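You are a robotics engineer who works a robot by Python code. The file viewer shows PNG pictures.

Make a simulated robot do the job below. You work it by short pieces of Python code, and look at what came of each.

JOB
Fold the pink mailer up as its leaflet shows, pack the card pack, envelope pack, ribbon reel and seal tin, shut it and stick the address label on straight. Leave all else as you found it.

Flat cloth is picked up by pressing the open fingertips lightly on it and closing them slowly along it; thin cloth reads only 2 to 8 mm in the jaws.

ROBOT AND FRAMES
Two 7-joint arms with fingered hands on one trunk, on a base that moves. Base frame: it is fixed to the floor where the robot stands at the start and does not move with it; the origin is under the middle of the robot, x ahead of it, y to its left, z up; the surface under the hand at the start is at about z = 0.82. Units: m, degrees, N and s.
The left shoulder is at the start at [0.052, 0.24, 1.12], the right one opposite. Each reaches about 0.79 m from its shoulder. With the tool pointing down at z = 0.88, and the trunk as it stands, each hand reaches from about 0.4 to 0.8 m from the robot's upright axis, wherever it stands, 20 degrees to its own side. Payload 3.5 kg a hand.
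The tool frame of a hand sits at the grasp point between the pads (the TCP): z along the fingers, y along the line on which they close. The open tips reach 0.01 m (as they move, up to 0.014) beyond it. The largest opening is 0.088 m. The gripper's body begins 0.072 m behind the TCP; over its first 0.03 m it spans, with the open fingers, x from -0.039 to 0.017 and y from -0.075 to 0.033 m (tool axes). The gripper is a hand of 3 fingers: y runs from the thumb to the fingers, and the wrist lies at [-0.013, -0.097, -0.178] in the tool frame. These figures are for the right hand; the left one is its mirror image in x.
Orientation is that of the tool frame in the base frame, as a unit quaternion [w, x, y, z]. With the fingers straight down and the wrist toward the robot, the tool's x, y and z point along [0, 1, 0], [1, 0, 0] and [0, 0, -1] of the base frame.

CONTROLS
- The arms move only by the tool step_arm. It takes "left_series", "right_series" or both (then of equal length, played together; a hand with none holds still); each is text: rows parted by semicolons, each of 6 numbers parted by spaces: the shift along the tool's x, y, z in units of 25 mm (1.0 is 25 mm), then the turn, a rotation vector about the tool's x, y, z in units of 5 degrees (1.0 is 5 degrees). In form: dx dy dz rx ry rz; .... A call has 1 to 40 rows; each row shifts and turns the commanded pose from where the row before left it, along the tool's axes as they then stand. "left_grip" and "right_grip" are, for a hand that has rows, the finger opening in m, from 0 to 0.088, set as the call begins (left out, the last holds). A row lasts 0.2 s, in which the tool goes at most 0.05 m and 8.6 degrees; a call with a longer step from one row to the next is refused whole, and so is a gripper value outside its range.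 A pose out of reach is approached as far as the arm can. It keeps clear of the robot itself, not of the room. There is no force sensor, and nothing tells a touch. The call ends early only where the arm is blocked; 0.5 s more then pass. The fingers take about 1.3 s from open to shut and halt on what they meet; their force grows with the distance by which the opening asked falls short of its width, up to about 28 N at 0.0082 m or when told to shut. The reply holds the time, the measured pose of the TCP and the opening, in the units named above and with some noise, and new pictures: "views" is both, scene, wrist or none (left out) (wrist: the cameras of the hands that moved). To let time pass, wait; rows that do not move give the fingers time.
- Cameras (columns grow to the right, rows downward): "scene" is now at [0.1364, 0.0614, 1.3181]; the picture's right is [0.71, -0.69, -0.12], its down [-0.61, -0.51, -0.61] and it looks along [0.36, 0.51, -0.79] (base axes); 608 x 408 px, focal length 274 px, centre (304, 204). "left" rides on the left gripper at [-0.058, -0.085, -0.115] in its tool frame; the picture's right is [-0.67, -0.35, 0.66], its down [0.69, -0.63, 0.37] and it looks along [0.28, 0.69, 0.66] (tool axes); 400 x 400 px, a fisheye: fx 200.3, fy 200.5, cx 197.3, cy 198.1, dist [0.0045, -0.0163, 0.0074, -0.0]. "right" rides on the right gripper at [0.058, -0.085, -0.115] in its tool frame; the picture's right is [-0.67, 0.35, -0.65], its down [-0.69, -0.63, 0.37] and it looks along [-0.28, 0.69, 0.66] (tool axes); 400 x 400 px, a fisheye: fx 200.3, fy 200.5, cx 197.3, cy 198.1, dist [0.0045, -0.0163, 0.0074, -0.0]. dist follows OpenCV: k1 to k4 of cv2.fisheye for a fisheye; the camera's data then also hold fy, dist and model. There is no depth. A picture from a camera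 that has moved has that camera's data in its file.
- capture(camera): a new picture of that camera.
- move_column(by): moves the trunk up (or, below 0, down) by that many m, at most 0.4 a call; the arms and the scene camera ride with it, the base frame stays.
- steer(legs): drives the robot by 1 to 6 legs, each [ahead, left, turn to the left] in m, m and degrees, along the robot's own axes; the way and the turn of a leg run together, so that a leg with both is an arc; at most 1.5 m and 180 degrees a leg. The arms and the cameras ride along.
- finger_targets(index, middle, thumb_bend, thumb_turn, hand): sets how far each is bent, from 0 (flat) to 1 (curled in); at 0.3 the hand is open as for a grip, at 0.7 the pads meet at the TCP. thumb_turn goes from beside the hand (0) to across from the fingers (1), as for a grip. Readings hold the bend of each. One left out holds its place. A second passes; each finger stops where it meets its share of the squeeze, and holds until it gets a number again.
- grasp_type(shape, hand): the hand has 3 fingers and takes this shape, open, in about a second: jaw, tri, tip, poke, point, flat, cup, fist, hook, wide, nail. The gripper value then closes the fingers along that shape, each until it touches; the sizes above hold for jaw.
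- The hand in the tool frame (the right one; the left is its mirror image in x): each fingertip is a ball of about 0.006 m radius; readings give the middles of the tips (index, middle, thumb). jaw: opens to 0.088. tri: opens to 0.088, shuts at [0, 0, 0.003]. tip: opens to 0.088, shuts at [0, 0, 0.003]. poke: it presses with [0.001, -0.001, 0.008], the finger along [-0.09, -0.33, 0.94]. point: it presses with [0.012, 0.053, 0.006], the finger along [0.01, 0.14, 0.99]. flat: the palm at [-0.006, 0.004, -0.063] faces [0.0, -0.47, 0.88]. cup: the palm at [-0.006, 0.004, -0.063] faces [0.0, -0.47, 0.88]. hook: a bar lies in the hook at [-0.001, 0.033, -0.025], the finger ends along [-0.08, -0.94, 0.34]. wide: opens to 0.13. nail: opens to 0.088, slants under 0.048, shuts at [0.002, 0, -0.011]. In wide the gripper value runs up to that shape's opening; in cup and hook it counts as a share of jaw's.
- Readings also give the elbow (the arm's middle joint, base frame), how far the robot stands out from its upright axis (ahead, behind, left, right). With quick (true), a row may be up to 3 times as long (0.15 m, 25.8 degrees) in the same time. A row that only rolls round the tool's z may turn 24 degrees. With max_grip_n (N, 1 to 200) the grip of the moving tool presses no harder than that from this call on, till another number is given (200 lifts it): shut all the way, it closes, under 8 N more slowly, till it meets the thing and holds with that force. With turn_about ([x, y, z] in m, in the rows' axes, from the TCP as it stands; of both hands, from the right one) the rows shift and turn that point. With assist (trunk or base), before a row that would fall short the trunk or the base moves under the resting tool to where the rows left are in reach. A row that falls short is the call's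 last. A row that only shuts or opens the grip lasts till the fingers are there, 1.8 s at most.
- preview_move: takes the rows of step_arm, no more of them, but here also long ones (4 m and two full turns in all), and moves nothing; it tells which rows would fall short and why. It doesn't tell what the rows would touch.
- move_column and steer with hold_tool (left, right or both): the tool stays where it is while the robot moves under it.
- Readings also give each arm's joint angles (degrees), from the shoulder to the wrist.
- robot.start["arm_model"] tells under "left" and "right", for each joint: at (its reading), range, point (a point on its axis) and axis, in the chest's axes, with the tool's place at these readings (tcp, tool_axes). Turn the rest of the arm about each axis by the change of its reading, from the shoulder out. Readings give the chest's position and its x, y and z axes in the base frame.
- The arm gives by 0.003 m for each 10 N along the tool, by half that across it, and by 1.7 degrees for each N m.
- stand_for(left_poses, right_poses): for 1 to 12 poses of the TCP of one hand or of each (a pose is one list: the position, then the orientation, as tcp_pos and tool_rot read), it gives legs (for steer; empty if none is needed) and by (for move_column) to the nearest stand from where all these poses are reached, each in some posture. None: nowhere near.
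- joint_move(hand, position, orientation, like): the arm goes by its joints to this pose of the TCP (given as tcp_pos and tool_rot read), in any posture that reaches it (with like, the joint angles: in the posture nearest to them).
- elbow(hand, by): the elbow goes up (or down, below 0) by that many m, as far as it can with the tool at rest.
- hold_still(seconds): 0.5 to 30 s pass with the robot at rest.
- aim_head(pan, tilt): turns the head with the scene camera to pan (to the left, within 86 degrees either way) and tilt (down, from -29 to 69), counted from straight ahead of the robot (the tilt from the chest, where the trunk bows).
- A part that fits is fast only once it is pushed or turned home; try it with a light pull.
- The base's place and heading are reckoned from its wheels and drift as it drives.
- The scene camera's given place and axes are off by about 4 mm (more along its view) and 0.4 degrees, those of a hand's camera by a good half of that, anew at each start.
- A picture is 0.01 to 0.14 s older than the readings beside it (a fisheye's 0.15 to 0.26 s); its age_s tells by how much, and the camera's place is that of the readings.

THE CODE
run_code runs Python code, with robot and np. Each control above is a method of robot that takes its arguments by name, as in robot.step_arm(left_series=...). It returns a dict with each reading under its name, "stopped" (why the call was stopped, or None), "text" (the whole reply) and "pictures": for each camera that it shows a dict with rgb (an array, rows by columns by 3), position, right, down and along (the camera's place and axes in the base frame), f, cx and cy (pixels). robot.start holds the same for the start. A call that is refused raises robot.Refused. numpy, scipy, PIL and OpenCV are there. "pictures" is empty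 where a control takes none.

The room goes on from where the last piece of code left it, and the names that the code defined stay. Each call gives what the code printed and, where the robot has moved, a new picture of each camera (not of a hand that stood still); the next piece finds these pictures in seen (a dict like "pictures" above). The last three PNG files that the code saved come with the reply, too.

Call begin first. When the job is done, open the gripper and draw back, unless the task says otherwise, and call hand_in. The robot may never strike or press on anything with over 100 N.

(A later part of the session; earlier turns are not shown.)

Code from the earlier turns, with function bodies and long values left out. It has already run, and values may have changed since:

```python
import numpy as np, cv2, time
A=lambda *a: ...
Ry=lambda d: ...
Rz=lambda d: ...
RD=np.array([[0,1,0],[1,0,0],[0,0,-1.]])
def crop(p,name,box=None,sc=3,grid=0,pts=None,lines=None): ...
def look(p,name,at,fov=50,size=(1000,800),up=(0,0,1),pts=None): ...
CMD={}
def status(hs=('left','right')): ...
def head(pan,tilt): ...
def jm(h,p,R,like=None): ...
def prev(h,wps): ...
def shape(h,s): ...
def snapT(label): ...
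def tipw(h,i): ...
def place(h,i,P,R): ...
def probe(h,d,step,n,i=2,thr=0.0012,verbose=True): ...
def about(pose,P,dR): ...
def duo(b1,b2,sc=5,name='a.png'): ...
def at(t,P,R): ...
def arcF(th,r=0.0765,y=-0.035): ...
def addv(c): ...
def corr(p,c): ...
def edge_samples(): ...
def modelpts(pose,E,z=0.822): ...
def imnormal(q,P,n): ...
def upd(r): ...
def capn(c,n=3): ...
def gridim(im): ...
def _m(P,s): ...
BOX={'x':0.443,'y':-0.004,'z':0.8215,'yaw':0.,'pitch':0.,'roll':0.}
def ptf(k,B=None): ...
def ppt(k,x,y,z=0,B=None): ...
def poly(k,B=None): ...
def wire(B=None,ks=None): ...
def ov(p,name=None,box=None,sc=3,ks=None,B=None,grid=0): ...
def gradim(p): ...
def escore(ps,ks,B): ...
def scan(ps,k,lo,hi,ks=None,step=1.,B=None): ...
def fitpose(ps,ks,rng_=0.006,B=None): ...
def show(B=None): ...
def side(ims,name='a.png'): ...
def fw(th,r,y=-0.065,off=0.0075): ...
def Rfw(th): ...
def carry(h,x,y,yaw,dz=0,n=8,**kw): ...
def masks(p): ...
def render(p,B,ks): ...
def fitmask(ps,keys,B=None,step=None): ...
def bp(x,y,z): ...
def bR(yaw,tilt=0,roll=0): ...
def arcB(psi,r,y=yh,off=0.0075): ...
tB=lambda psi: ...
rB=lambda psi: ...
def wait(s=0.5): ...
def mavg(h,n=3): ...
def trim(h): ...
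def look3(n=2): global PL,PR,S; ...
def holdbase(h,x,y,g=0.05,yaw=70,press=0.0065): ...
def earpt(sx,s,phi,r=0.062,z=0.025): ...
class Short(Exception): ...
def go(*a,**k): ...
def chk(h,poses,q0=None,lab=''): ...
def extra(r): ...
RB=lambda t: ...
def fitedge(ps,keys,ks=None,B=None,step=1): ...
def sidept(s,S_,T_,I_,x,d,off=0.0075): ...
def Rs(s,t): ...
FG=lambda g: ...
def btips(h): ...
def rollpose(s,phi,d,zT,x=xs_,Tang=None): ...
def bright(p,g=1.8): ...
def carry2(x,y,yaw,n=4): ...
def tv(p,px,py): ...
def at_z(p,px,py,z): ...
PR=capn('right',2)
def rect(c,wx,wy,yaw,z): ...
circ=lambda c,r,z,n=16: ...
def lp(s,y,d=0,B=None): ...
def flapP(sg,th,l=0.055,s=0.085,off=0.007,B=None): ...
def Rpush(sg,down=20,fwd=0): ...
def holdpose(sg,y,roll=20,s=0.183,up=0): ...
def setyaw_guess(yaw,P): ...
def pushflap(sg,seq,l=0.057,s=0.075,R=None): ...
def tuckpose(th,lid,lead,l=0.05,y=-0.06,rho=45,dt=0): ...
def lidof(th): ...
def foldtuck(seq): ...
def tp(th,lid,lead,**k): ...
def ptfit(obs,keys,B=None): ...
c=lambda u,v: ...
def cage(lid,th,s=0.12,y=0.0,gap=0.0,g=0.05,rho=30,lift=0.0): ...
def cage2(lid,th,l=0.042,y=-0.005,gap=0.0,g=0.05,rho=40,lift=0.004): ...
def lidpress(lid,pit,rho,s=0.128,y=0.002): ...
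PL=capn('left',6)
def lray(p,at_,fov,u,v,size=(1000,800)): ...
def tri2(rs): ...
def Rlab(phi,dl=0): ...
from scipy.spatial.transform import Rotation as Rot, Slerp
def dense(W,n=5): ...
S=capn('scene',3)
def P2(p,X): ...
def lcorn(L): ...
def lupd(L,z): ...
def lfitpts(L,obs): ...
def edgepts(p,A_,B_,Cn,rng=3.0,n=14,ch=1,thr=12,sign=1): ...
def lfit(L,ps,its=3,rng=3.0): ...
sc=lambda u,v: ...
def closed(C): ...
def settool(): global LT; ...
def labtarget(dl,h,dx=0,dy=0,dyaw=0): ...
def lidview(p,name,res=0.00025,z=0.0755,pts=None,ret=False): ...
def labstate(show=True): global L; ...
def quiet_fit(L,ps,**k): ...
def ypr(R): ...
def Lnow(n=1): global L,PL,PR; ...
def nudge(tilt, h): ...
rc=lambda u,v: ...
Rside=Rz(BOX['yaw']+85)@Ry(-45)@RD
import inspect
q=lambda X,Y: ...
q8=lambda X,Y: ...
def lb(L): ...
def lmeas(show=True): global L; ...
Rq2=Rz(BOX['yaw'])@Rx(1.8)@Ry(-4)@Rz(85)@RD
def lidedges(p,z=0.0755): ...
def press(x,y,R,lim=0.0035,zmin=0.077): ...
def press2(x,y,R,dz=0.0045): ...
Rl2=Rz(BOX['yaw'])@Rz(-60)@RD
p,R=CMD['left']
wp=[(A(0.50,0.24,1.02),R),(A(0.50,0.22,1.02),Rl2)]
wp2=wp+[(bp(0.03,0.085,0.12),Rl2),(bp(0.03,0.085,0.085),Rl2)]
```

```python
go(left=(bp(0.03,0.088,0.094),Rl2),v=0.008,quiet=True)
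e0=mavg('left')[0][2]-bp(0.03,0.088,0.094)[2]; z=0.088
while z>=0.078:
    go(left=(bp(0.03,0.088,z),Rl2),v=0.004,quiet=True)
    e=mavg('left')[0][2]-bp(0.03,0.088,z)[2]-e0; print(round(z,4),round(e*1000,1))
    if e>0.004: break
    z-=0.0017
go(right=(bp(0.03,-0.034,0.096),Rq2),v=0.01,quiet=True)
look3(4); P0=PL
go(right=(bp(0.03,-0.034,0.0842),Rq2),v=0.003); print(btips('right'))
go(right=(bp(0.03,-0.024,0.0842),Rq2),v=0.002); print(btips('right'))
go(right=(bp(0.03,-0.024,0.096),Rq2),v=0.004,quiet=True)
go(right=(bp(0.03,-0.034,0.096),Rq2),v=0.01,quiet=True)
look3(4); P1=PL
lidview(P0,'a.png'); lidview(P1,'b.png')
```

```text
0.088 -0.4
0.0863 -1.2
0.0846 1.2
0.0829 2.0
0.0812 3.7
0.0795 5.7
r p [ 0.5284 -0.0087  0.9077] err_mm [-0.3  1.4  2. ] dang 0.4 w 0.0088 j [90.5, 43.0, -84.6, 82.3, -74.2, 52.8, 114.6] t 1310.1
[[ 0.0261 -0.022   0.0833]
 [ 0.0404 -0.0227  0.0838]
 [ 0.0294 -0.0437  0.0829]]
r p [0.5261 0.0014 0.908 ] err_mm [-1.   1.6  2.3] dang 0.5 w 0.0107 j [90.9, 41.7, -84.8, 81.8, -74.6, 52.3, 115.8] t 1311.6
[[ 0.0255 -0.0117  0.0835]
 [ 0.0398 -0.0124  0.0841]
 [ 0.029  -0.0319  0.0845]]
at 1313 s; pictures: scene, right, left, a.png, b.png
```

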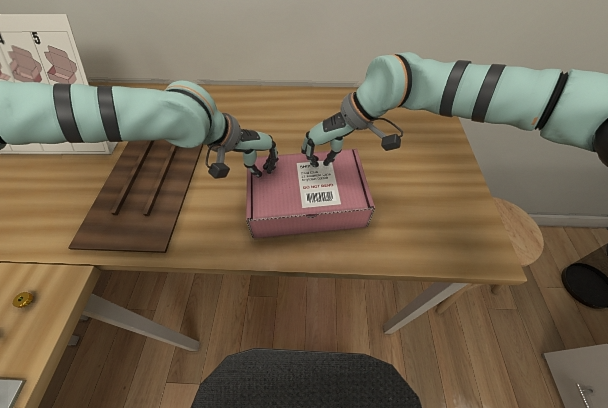

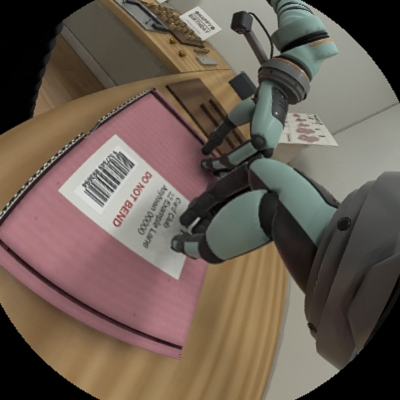

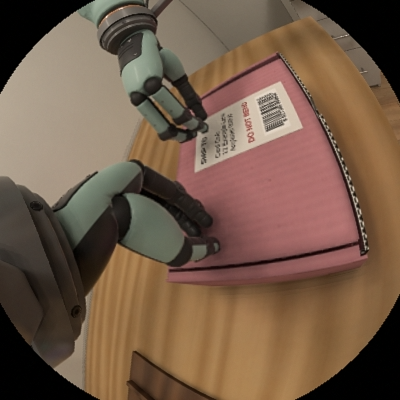

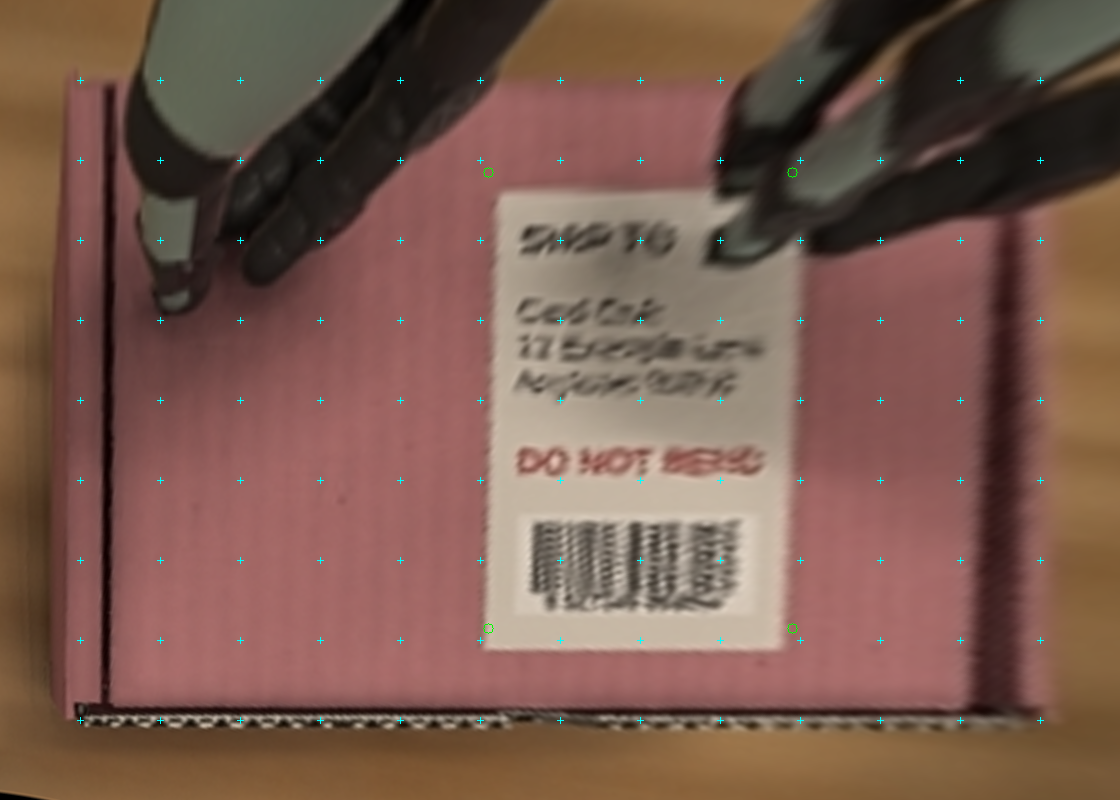

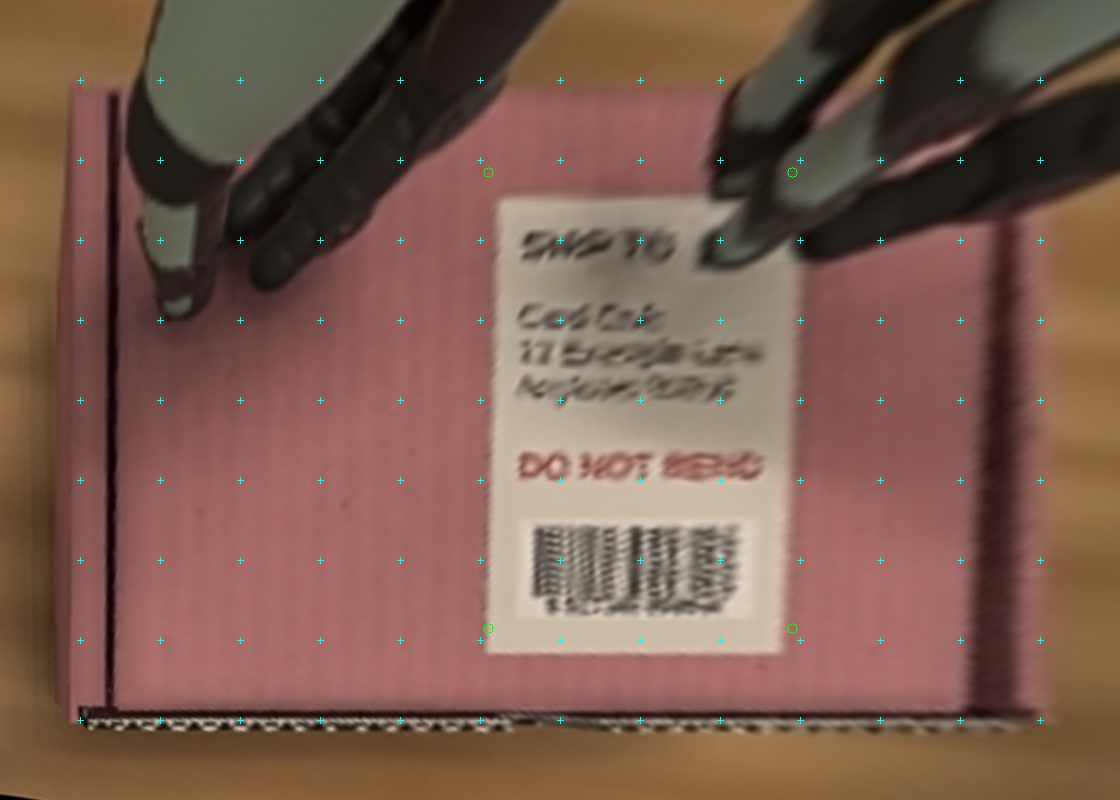

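```python
go(left=(bp(0.03,0.088,0.097),Rl2),v=0.004,quiet=True)
go(left=[(bp(0.03,0.10,0.14),Rl2),(A(0.50,0.22,1.0),Rl2)],right=[(bp(0.03,-0.04,0.13),Rq2),(bp(0.06,-0.10,0.15),Rq2)],v=0.02)
wp=[(bp(0.06,-0.22,0.13),Rside)]
if prev('right',wp): go(right=wp,v=0.02)
wait(3)
look3(4)
cor=[bp(sx*0.0795,sy*0.1217,z) for sx in(-1,1) for sy in(-1,1) for z in(0,0.0755)]
look(PR,'a.png',bp(0,-0.08,0.05),fov=60,pts=cor)
look(PL,'b.png',bp(0,0.05,0.05),fov=60,pts=cor)
look(S,'c.png',bp(0,0,0.05),fov=36,pts=cor)
```

```text
l p [0.498  0.2223 0.9989] err_mm [-2.   2.3 -1.1] dang 0.3 w 0.0084 j [91.4, 84.4, -81.9, 111.8, 117.6, -50.4, 6.5] t 1316.9
r p [ 0.5684 -0.0696  0.9716] err_mm [-0.5  0.8  0.1] dang 0.4 w 0.0088 j [94.0, 48.7, -81.5, 74.3, -69.4, 67.3, 99.9] t 1316.9
every row is in reach
r p [ 0.5866 -0.1887  0.9525] err_mm [-1.5  0.2  1. ] dang 0.6 w 0.0087 j [71.7, 46.2, -64.3, 37.4, -47.4, 106.2, 44.0] t 1319.3
at 1322 s; pictures: scene, right, left, a.png, b.png, c.png
```

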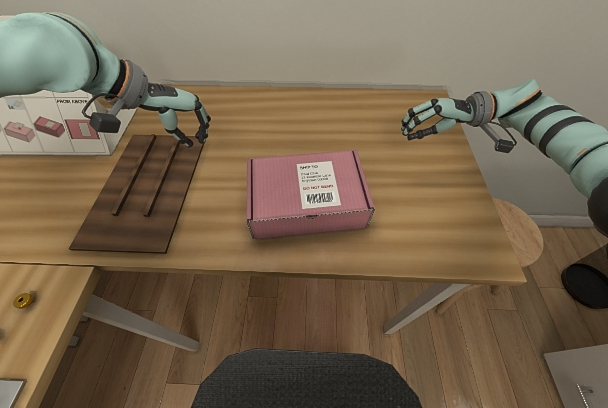

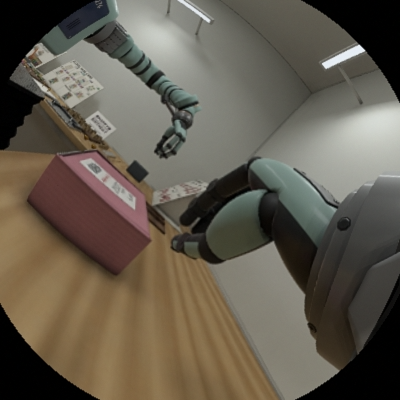

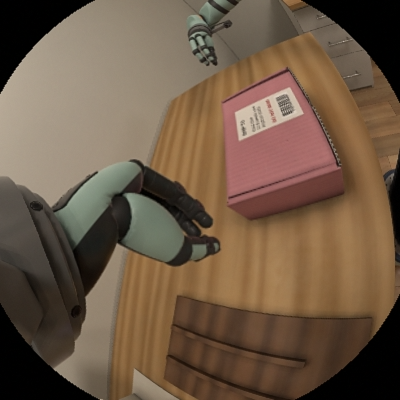

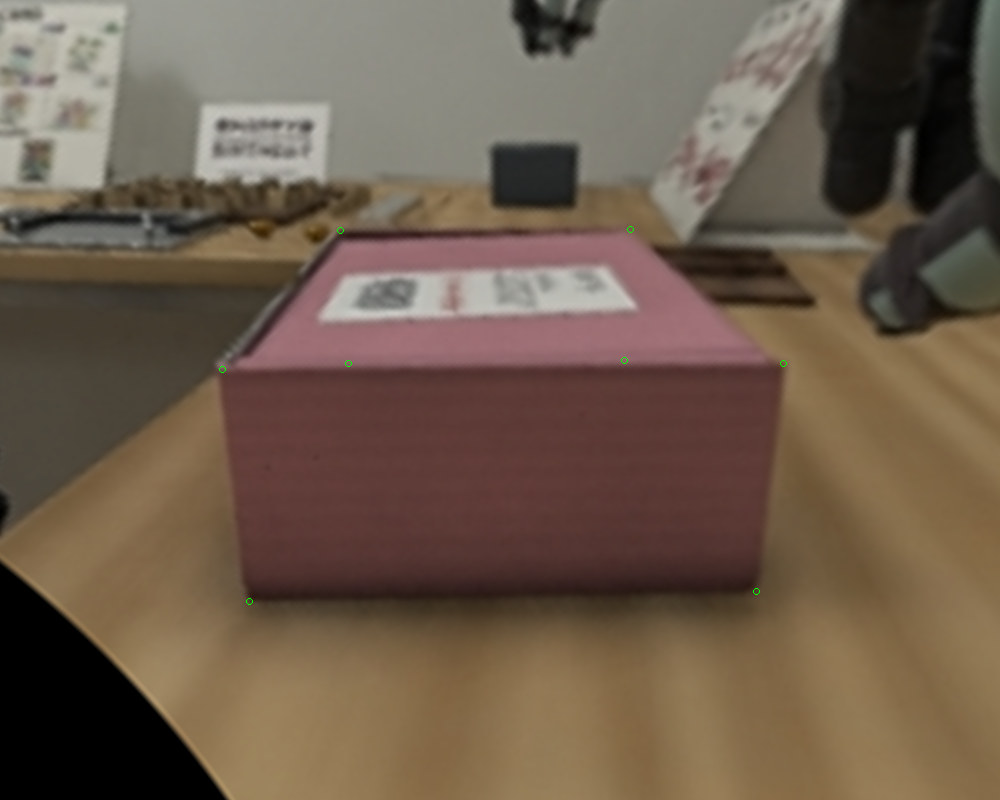

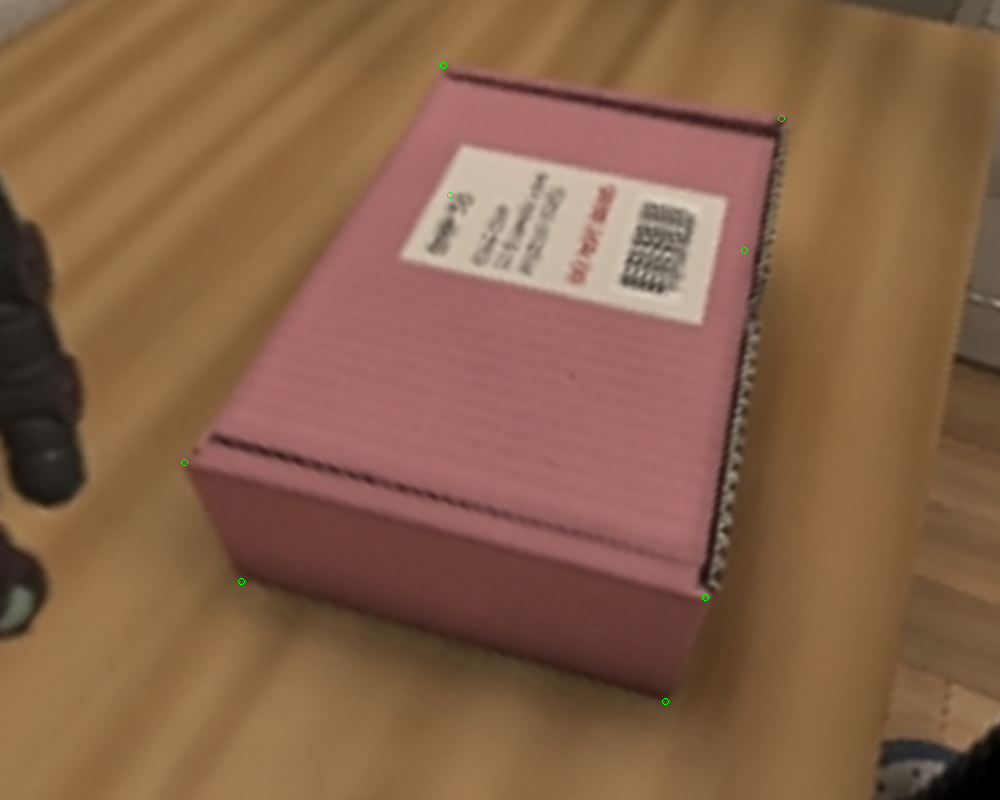

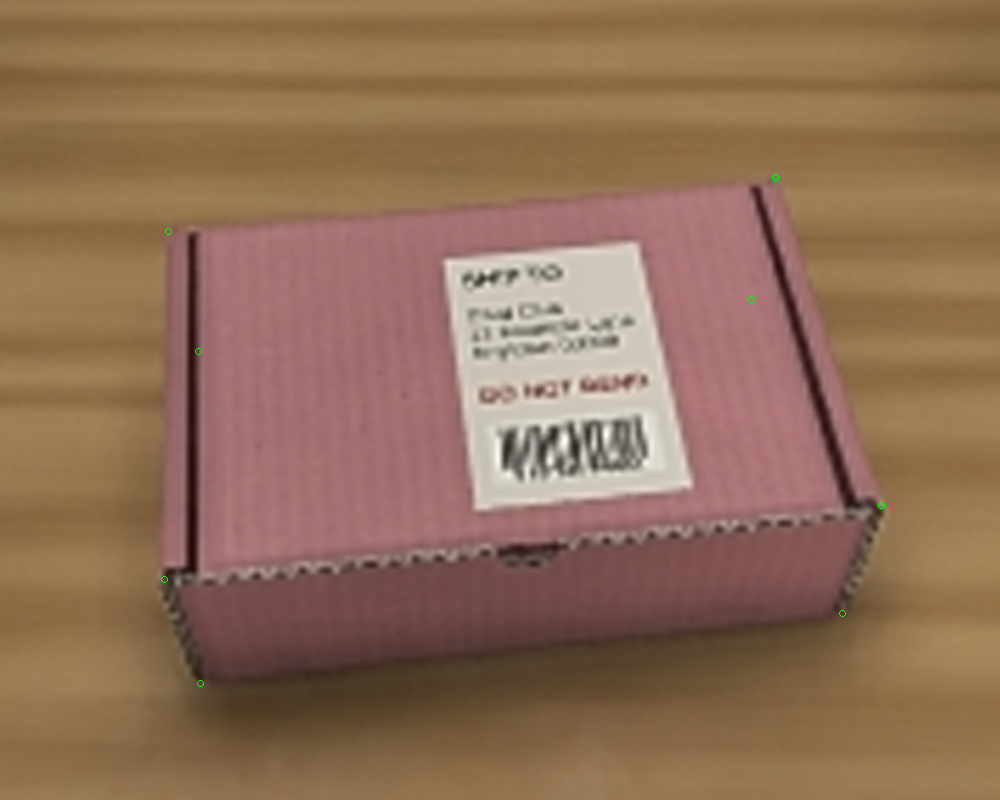

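```python
wl=[(A(0.48,0.26,1.08),Rl2)]; wr=[(A(0.50,-0.30,1.05),Rside)]
if prev('left',wl) and prev('right',wr): go(left=wl,right=wr,v=0.02,lg=0.088,rg=0.088,hold=4)
head(40,30)
S2=capn('scene',4)
crop(S2,'a.png',None,sc=2)
from PIL import Image
Image.fromarray(np.array(robot.start['pictures']['scene']['rgb'])).resize((1216,816),Image.BICUBIC).save('b.png')
PL=capn('left',4)
```

```text
every row is in reach
every row is in reach
l p [0.4802 0.2611 1.0784] err_mm [ 0.2  1.1 -1.6] dang 0.4 w 0.0806 j [96.5, 93.3, -76.4, 110.8, 133.7, -63.9, 2.7] t 1325.6
r p [ 0.4967 -0.3     1.0493] err_mm [-3.3  0.  -0.7] dang 0.7 w 0.0851 j [63.8, 76.7, -57.4, 67.9, -40.7, 106.4, 50.9] t 1325.6
at 1332 s; pictures: scene, right, left, a.png, b.png
```

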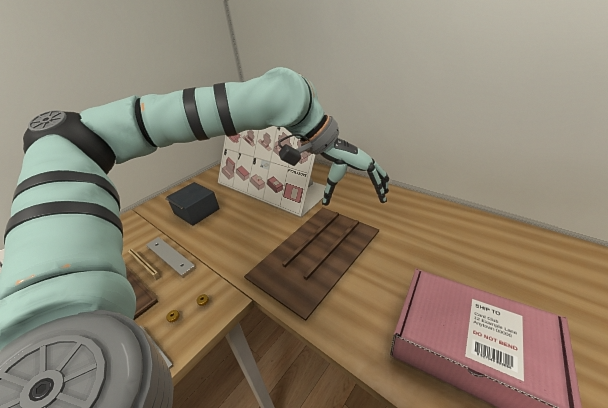

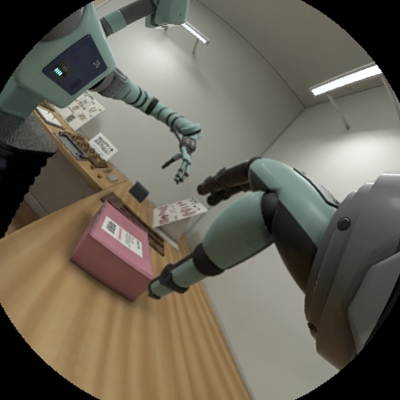

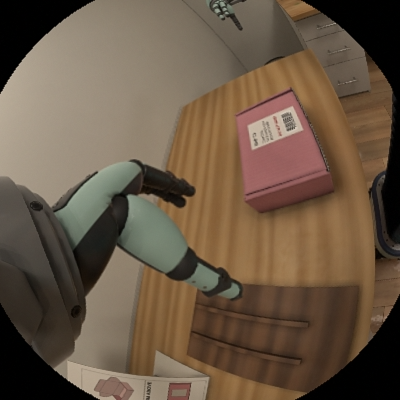

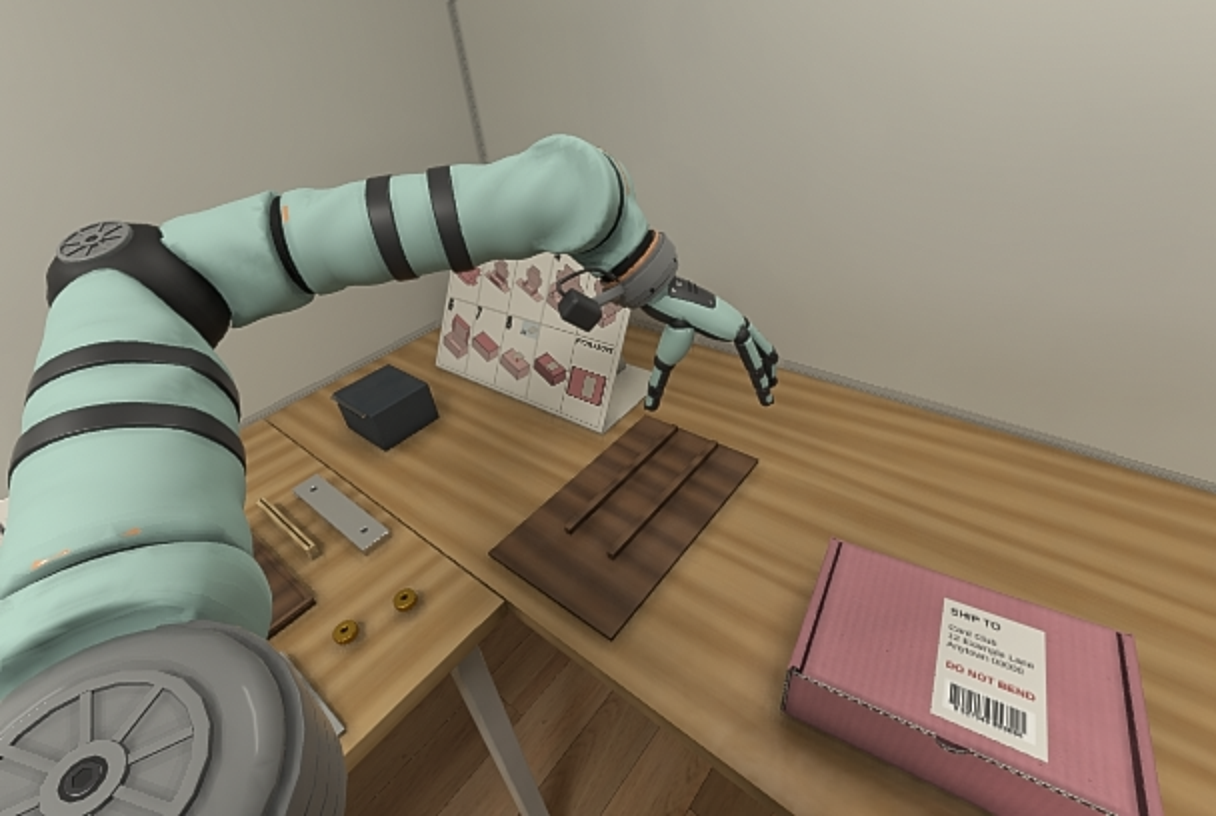

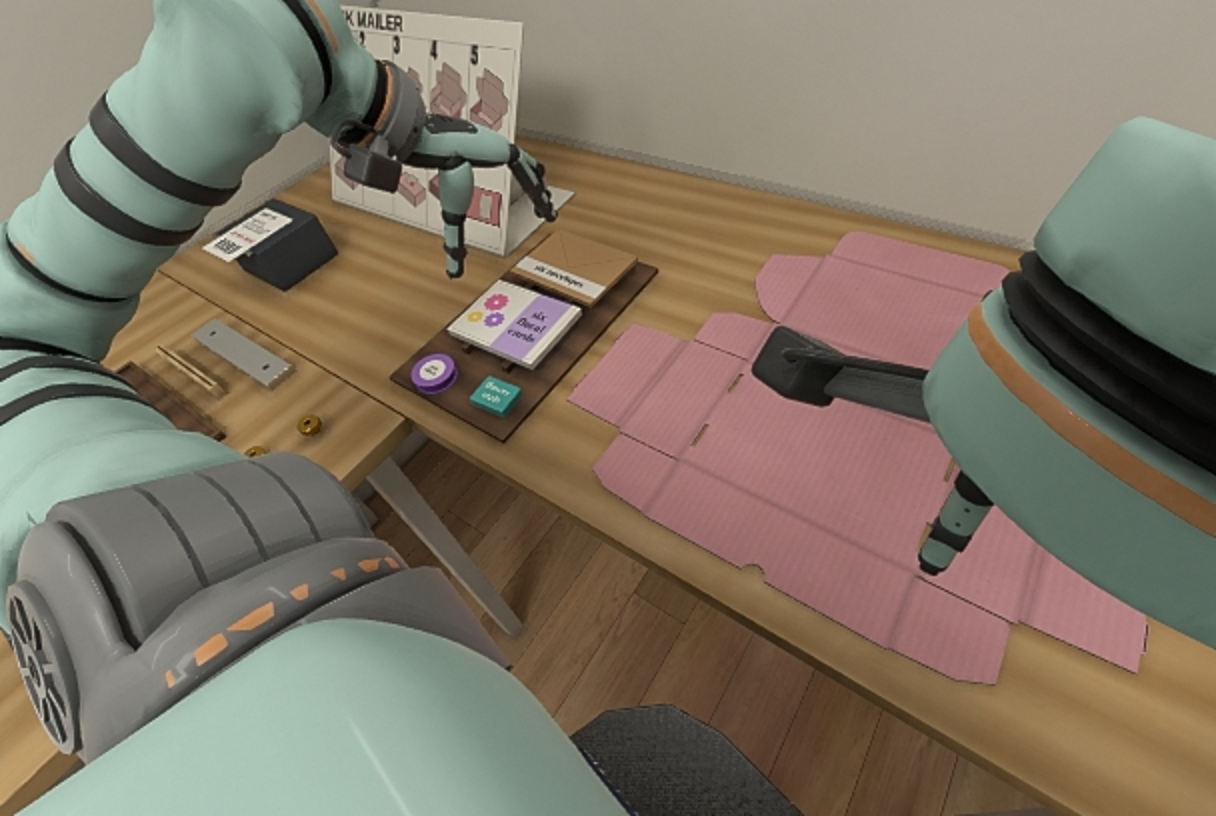

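```python
crop(S2,'a.png',(240,150,320,225),sc=10)
wait(10)
head(3,48)
S=capn('scene',4); lidview(S,'b.png'); lidedges(S)
Lf=(bp(-0.006,-0.022,0.0745),Rz(BOX['yaw'])@Ry(-1.5))
PL=capn('left',4); PR=capn('right',4)
Lf=lfit(Lf,[S],rng=2.5); print(ypr(Rz(-BOX['yaw'])@Lf[1])); print(lb(Lf))
status()
```

```text
far edge x 0.0786 yaw -0.46 med 0.61
gap y 0.1126 yaw -0.04 med 0.13
gap y -0.1117 yaw -0.48 med 0.09
n 56 med 0.07 centre [ 0.4911 -0.0039  0.896 ] ypr [ 9.1 -1.6  0.1]
[-0.1 -1.6  0.1]
[[-0.0631  0.0162  0.073 ]
 [-0.0632 -0.0598  0.0729]
 [ 0.0507 -0.0599  0.0761]
 [ 0.0508  0.0161  0.0762]]
l p [0.4802 0.2611 1.0783] err_mm [ 0.2  1.1 -1.7] dang 0.3 w 0.0806 j [96.5, 93.3, -76.4, 110.8, 133.7, -63.9, 2.7] t 1346.0
r p [ 0.4973 -0.2984  1.0508] err_mm [-2.7  1.6  0.8] dang 0.7 w 0.0851 j [63.9, 76.6, -57.4, 68.0, -40.6, 106.3, 51.0] t 1346.0
at 1352 s; pictures: scene, a.png, b.png
```

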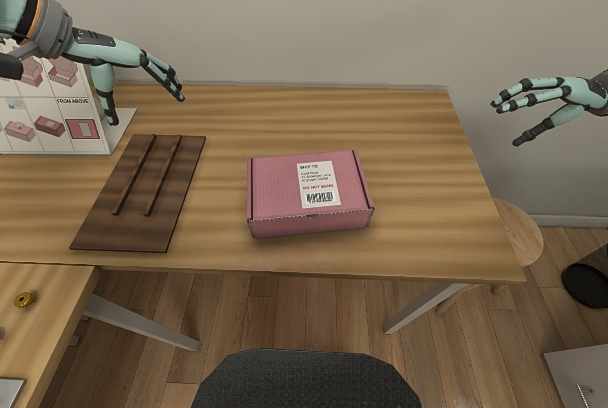

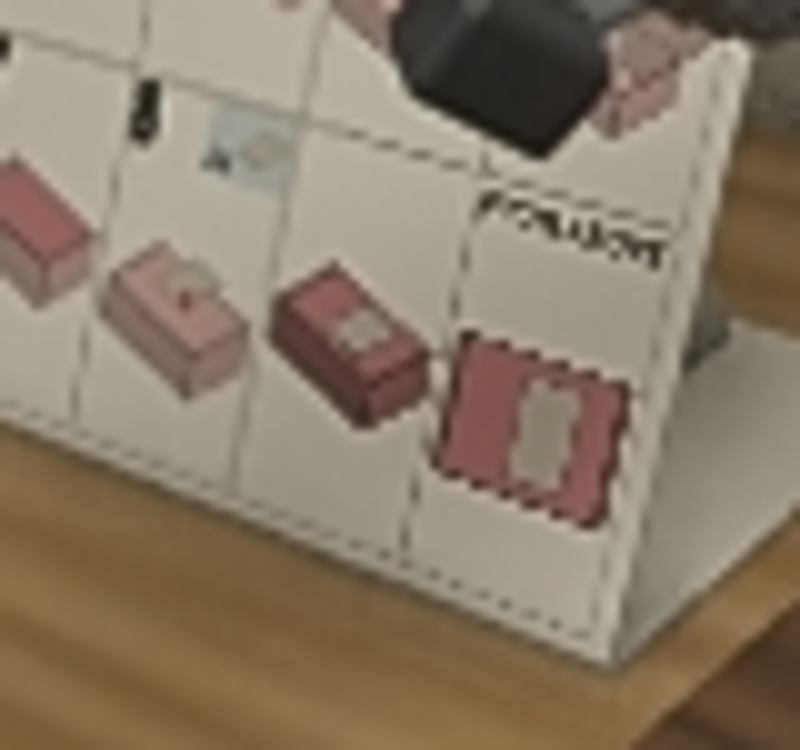

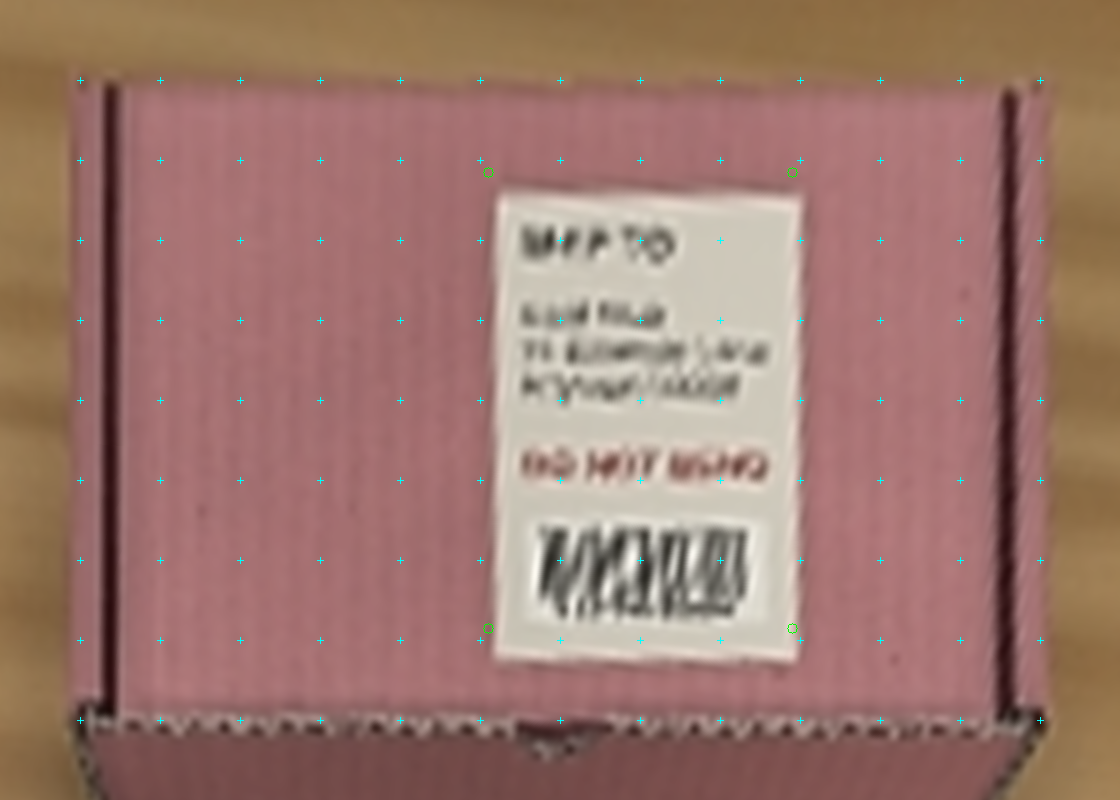

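Request:
hand_in()

```text
Handed in.
```

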